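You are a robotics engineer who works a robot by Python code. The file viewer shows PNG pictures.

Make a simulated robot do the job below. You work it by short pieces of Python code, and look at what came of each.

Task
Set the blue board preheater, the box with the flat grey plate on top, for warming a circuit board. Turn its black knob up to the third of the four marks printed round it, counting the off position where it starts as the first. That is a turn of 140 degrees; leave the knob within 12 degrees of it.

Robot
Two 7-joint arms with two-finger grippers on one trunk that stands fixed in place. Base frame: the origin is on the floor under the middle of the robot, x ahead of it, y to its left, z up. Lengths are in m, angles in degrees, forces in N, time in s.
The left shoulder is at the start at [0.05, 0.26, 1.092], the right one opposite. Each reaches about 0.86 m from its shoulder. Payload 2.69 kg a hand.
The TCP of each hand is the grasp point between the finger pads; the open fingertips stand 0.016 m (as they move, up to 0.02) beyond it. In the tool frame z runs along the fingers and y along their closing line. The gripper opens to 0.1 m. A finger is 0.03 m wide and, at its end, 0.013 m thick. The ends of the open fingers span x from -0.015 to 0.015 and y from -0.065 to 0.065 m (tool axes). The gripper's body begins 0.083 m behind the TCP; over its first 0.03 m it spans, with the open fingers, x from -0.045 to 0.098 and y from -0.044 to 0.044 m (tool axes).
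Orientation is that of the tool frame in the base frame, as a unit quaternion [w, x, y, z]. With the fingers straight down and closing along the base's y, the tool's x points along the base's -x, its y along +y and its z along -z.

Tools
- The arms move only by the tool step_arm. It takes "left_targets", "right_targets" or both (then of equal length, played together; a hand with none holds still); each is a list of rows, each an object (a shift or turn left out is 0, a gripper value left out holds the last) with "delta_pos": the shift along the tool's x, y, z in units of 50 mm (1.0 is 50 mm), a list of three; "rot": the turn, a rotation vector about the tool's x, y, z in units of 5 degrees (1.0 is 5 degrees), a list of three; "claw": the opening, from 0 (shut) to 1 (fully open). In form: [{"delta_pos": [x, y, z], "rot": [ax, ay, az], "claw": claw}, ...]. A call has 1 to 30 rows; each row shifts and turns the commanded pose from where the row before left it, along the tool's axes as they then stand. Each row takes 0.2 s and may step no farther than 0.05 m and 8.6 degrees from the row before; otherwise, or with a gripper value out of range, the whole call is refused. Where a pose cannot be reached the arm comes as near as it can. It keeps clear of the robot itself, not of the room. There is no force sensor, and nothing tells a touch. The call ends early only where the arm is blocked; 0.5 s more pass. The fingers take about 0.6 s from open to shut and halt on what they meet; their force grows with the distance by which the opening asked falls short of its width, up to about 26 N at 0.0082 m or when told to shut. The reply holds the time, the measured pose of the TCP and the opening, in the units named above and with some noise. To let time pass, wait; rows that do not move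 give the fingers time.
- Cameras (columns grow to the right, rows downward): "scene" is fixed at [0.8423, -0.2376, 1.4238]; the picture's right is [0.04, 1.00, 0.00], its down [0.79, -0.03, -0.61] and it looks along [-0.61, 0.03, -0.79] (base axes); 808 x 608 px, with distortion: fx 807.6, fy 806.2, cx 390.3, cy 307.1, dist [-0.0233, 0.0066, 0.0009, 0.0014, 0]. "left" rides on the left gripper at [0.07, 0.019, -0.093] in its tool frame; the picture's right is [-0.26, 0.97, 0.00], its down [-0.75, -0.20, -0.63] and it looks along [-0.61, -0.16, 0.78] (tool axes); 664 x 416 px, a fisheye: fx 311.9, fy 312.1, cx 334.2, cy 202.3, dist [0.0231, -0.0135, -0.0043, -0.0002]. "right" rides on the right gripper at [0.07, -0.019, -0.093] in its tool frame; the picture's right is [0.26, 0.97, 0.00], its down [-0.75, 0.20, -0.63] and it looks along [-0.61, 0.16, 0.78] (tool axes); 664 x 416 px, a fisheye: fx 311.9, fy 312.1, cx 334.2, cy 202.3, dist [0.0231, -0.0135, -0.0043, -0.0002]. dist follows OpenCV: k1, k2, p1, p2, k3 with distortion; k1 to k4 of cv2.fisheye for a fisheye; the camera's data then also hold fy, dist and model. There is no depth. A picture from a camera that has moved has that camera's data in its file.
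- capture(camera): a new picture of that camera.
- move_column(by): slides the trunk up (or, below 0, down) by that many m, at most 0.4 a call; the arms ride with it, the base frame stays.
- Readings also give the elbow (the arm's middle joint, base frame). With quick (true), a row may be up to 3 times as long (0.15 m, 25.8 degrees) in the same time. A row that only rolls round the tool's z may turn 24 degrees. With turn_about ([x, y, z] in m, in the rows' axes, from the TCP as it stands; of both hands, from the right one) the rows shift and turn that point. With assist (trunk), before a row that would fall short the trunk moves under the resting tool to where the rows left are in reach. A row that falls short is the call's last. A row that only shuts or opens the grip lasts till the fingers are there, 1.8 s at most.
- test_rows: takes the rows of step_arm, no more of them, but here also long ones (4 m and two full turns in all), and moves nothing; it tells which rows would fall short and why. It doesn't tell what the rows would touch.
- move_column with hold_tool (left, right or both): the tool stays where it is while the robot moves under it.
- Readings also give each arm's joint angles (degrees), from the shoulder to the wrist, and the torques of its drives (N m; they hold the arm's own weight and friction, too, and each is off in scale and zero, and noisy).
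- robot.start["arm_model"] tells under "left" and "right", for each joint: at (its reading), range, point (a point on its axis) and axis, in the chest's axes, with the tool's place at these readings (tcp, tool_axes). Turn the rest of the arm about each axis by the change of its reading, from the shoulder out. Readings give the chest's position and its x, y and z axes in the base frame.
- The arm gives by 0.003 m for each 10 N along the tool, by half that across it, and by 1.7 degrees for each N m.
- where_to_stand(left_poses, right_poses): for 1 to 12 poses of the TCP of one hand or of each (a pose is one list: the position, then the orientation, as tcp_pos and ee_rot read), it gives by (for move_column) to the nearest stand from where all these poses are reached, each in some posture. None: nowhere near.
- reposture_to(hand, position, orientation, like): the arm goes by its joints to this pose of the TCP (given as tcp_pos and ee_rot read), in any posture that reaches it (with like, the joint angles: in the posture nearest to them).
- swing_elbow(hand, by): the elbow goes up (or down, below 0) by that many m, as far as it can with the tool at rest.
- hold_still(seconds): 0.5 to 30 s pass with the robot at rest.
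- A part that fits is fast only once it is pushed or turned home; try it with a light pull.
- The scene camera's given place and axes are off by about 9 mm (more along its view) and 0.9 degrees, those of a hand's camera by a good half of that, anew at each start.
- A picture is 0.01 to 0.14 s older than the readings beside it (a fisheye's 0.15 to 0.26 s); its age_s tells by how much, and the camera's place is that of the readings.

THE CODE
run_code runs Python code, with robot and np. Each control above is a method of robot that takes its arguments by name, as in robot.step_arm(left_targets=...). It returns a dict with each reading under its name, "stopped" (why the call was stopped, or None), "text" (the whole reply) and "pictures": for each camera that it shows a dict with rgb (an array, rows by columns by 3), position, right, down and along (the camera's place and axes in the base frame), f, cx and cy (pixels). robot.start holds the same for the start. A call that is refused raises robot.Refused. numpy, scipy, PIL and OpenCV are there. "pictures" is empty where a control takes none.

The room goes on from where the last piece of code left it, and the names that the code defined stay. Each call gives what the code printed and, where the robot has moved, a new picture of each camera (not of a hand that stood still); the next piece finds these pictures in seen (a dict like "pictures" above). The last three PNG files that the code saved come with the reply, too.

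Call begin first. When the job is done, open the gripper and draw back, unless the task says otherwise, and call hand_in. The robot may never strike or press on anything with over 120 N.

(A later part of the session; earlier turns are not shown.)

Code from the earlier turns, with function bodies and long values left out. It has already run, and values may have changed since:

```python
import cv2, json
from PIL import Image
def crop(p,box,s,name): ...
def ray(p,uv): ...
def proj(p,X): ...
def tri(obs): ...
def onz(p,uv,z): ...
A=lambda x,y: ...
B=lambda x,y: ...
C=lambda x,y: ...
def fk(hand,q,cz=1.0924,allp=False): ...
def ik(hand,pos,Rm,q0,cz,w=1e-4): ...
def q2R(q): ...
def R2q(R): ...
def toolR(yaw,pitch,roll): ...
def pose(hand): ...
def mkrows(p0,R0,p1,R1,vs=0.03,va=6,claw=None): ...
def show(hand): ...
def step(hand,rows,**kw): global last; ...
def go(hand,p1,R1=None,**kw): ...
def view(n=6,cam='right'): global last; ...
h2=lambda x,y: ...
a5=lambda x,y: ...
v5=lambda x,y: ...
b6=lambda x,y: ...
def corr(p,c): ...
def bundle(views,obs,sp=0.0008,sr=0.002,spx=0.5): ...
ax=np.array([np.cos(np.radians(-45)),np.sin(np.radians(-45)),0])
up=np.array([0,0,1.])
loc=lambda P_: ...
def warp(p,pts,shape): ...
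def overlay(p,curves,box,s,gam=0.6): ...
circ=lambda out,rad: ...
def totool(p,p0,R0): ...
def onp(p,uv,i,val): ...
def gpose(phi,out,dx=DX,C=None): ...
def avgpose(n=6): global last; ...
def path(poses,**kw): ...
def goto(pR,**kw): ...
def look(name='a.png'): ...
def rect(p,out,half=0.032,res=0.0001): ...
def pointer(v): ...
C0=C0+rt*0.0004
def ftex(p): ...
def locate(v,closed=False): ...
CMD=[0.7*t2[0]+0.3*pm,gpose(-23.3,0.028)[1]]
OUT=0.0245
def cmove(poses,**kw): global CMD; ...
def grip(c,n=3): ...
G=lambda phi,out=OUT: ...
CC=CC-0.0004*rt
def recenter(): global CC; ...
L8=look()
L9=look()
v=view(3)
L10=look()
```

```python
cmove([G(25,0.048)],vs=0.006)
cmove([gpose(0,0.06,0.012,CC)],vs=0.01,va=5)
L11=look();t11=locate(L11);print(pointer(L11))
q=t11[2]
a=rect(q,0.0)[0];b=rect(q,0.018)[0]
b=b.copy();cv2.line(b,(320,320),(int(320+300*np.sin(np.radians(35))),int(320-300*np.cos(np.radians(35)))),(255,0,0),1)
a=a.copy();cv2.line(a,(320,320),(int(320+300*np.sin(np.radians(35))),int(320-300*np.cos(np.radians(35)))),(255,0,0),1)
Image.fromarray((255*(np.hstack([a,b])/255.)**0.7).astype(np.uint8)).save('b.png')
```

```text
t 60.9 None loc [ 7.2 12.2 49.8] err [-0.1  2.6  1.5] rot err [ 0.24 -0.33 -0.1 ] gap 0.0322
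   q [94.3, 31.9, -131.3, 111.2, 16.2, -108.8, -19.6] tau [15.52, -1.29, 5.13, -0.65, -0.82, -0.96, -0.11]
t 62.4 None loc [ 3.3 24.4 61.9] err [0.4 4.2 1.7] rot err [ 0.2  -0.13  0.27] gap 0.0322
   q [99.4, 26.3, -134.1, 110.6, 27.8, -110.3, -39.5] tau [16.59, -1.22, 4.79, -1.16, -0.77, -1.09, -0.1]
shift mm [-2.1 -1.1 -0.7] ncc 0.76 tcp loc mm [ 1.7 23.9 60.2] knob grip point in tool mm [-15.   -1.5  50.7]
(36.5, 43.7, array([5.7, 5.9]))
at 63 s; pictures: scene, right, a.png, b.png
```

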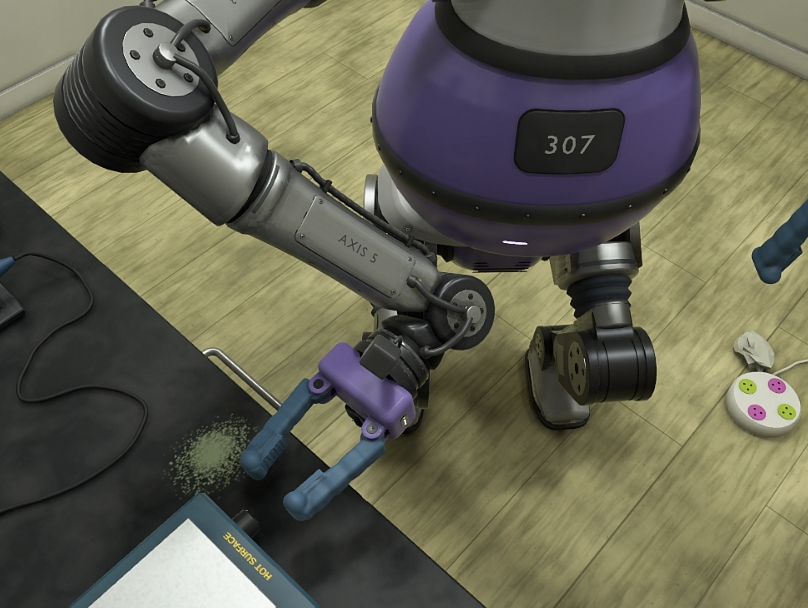

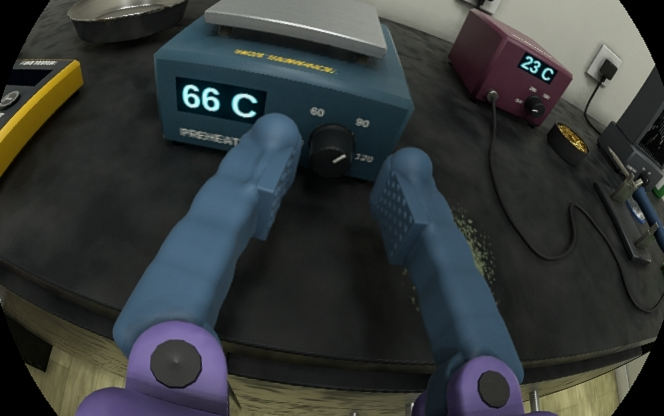

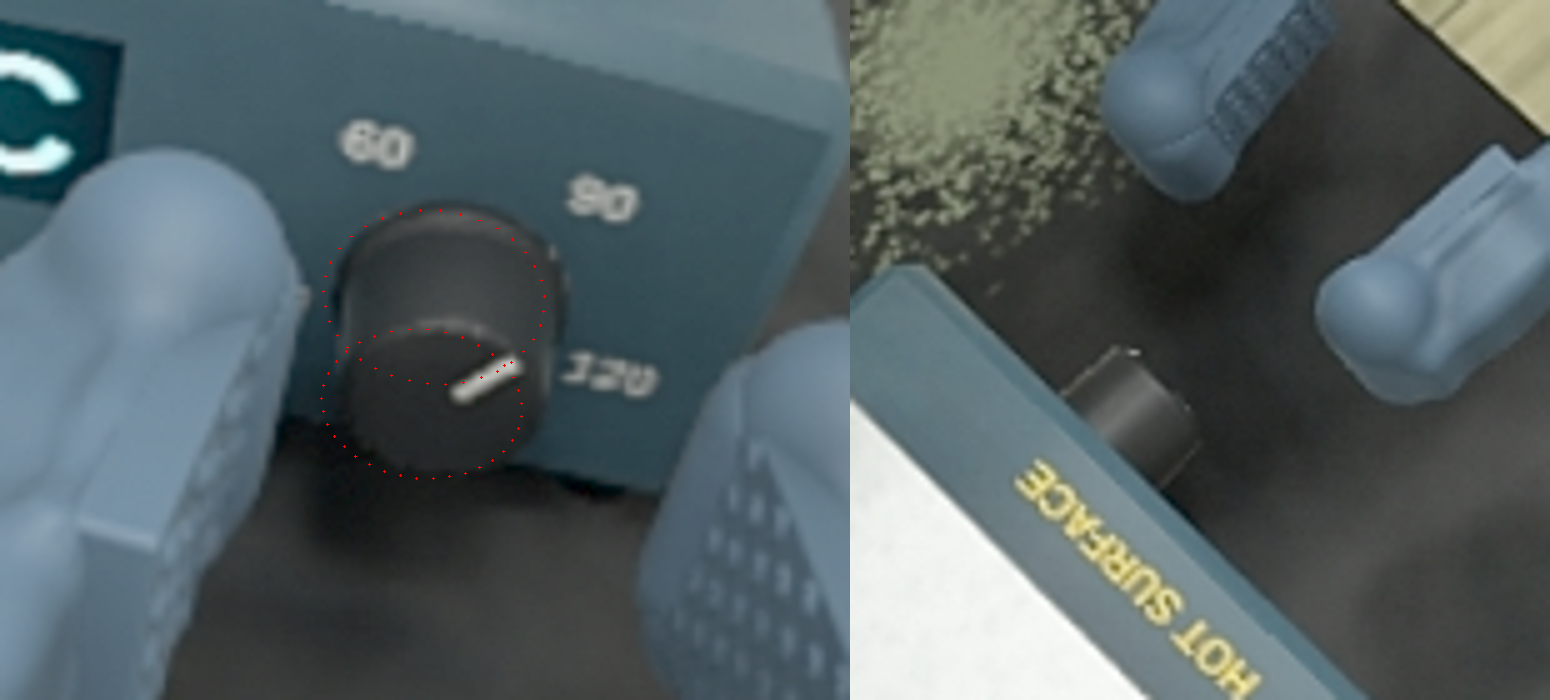

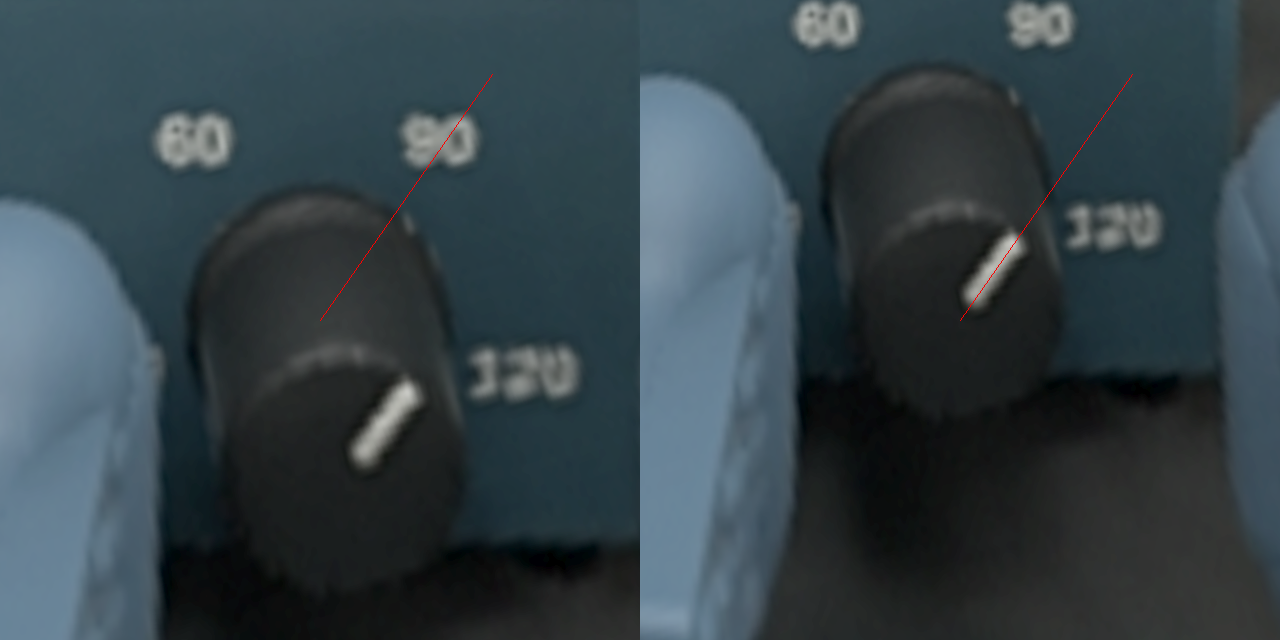

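```python
cmove([(C0-ax*0.10+up*0.07,toolR(-45,12,0))],vs=0.015)
grip(1.0)
cmove([(C0-ax*0.12+up*0.12,toolR(-45,18,0))],vs=0.015)
last=robot.hold_still(seconds=20)
F=view(4);print(pointer(F));show('right')
crop(F,(190,70,400,260),5,'a.png')
```

```text
t 64.3 None loc [  1.5  72.7 100.6] err [1.5 2.7 0.6] rot err [ 0.37 -0.08  0.05] gap 0.0322
   q [105.2, 24.9, -129.9, 118.0, 35.7, -115.2, -40.3] tau [16.45, -1.53, 5.18, -1.35, -0.7, -1.05, -0.08]
gap 0.0996 tau [16.15, -0.68, 4.82, -1.19, -0.77, -0.95, -0.05] loc [  1.2  73.  100.9]
t 67.1 None loc [  0.8 124.6 121.3] err [0.8 4.6 1.3] rot err [ 0.23 -0.3   0.13] gap 0.0996
   q [114.2, 26.1, -124.5, 122.4, 47.9, -113.2, -43.5] tau [14.97, -0.89, 5.02, -2.26, -0.91, -0.98, -0.07]
(33.4, 48.6, array([5.1, 4.5]))
t 87.1 stopped None
  tcp_pos [0.5014, -0.2522, 0.9019]
  ee_rot [0.223, 0.748, -0.311, 0.543]
  finger_gap 0.0996
  joint angles [114.1, 26.1, -124.5, 122.4, 47.8, -113.3, -43.5]
  joint torques [15.33, -0.96, 5.05, -1.85, -0.83, -0.91, -0.03]
  elbow [0.332, -0.3886, 1.1231]
  chest [0.0001, 0.0001, 1.0108]
at 88 s; pictures: scene, right, a.png
```

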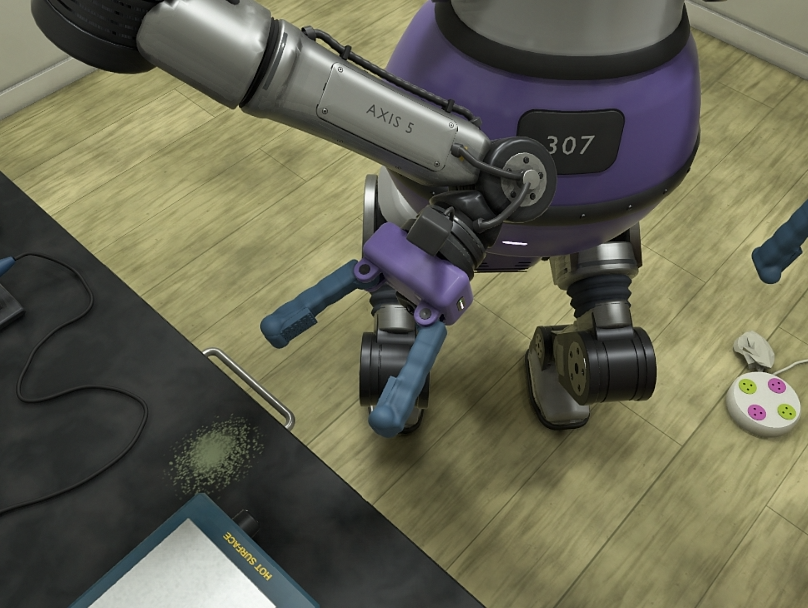

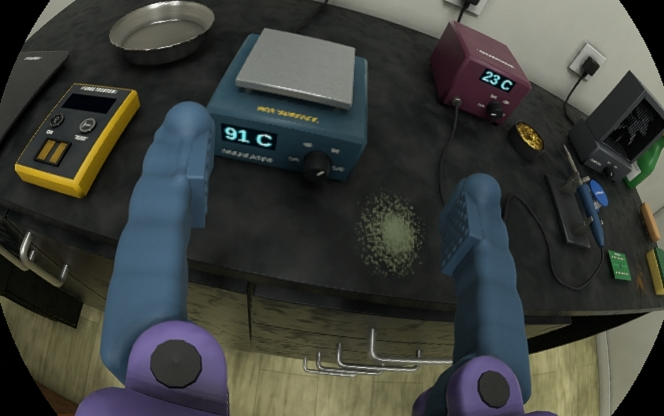

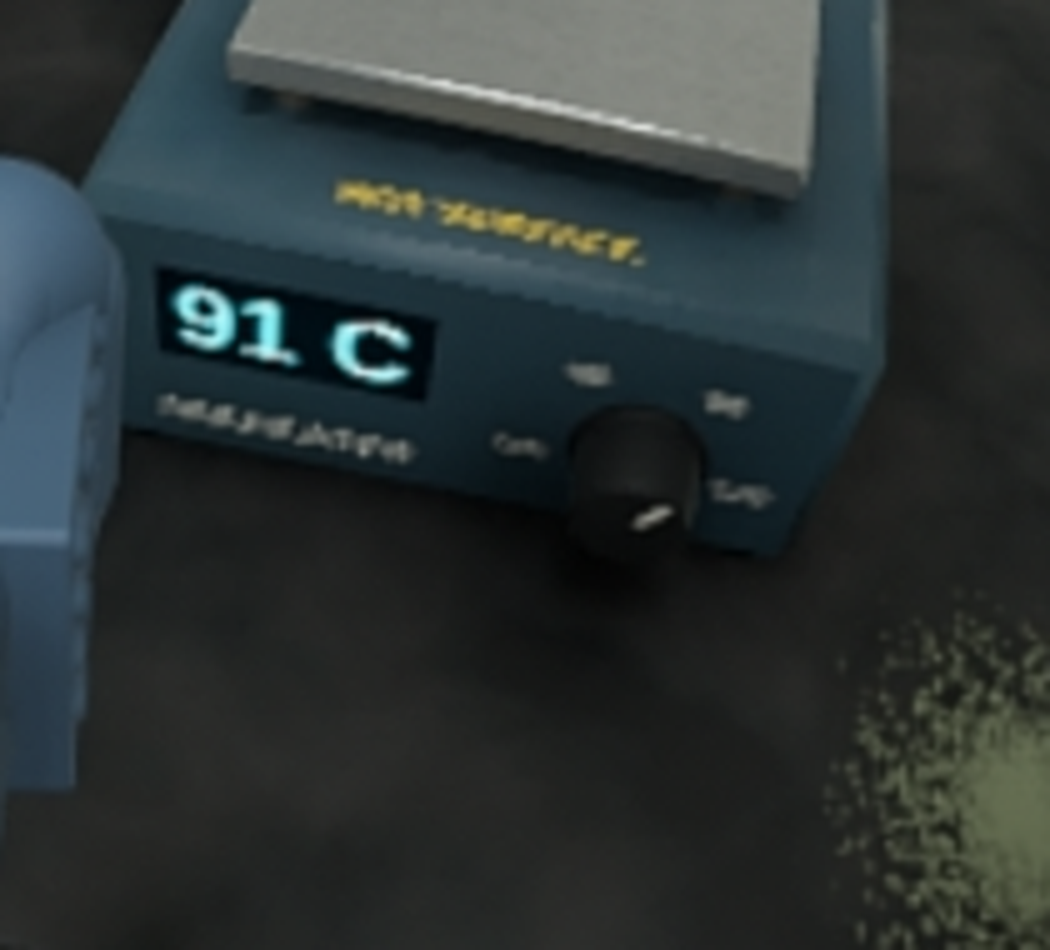

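```python
last=robot.hold_still(seconds=20)
F=view(4);print(pointer(F))
crop(F,(190,70,400,260),4,'a.png')
```

```text
(33.2, 48.6, array([5.1, 4.5]))
at 108 s; pictures: scene, a.png
```

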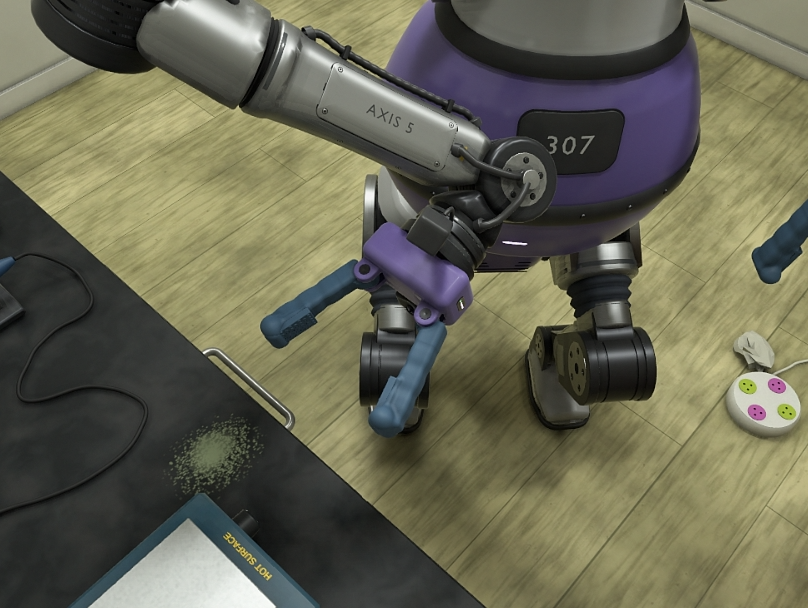

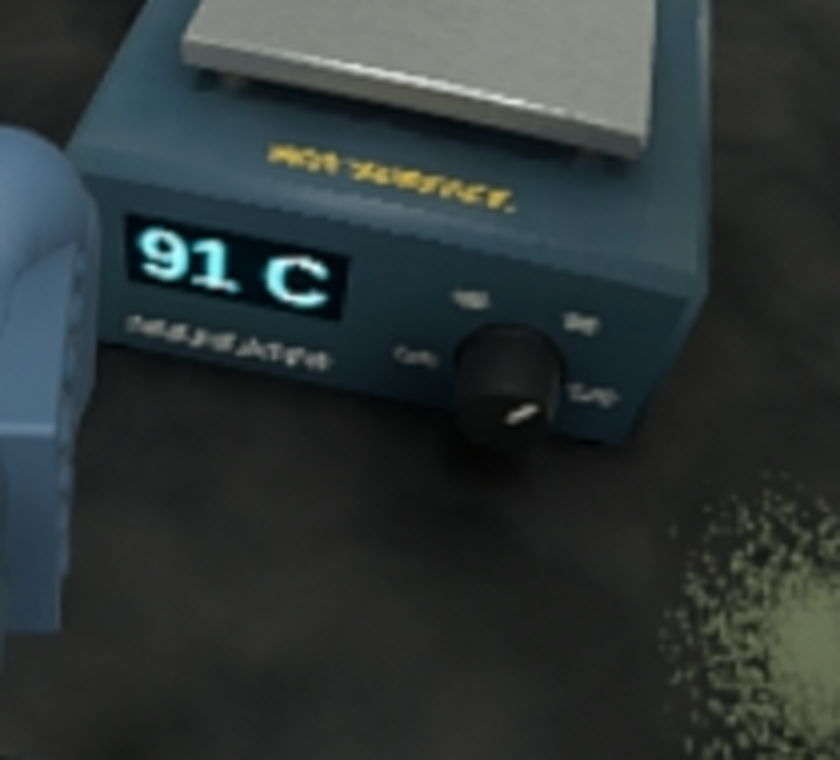

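Request:
hand_in()

```text
Handed in.
```

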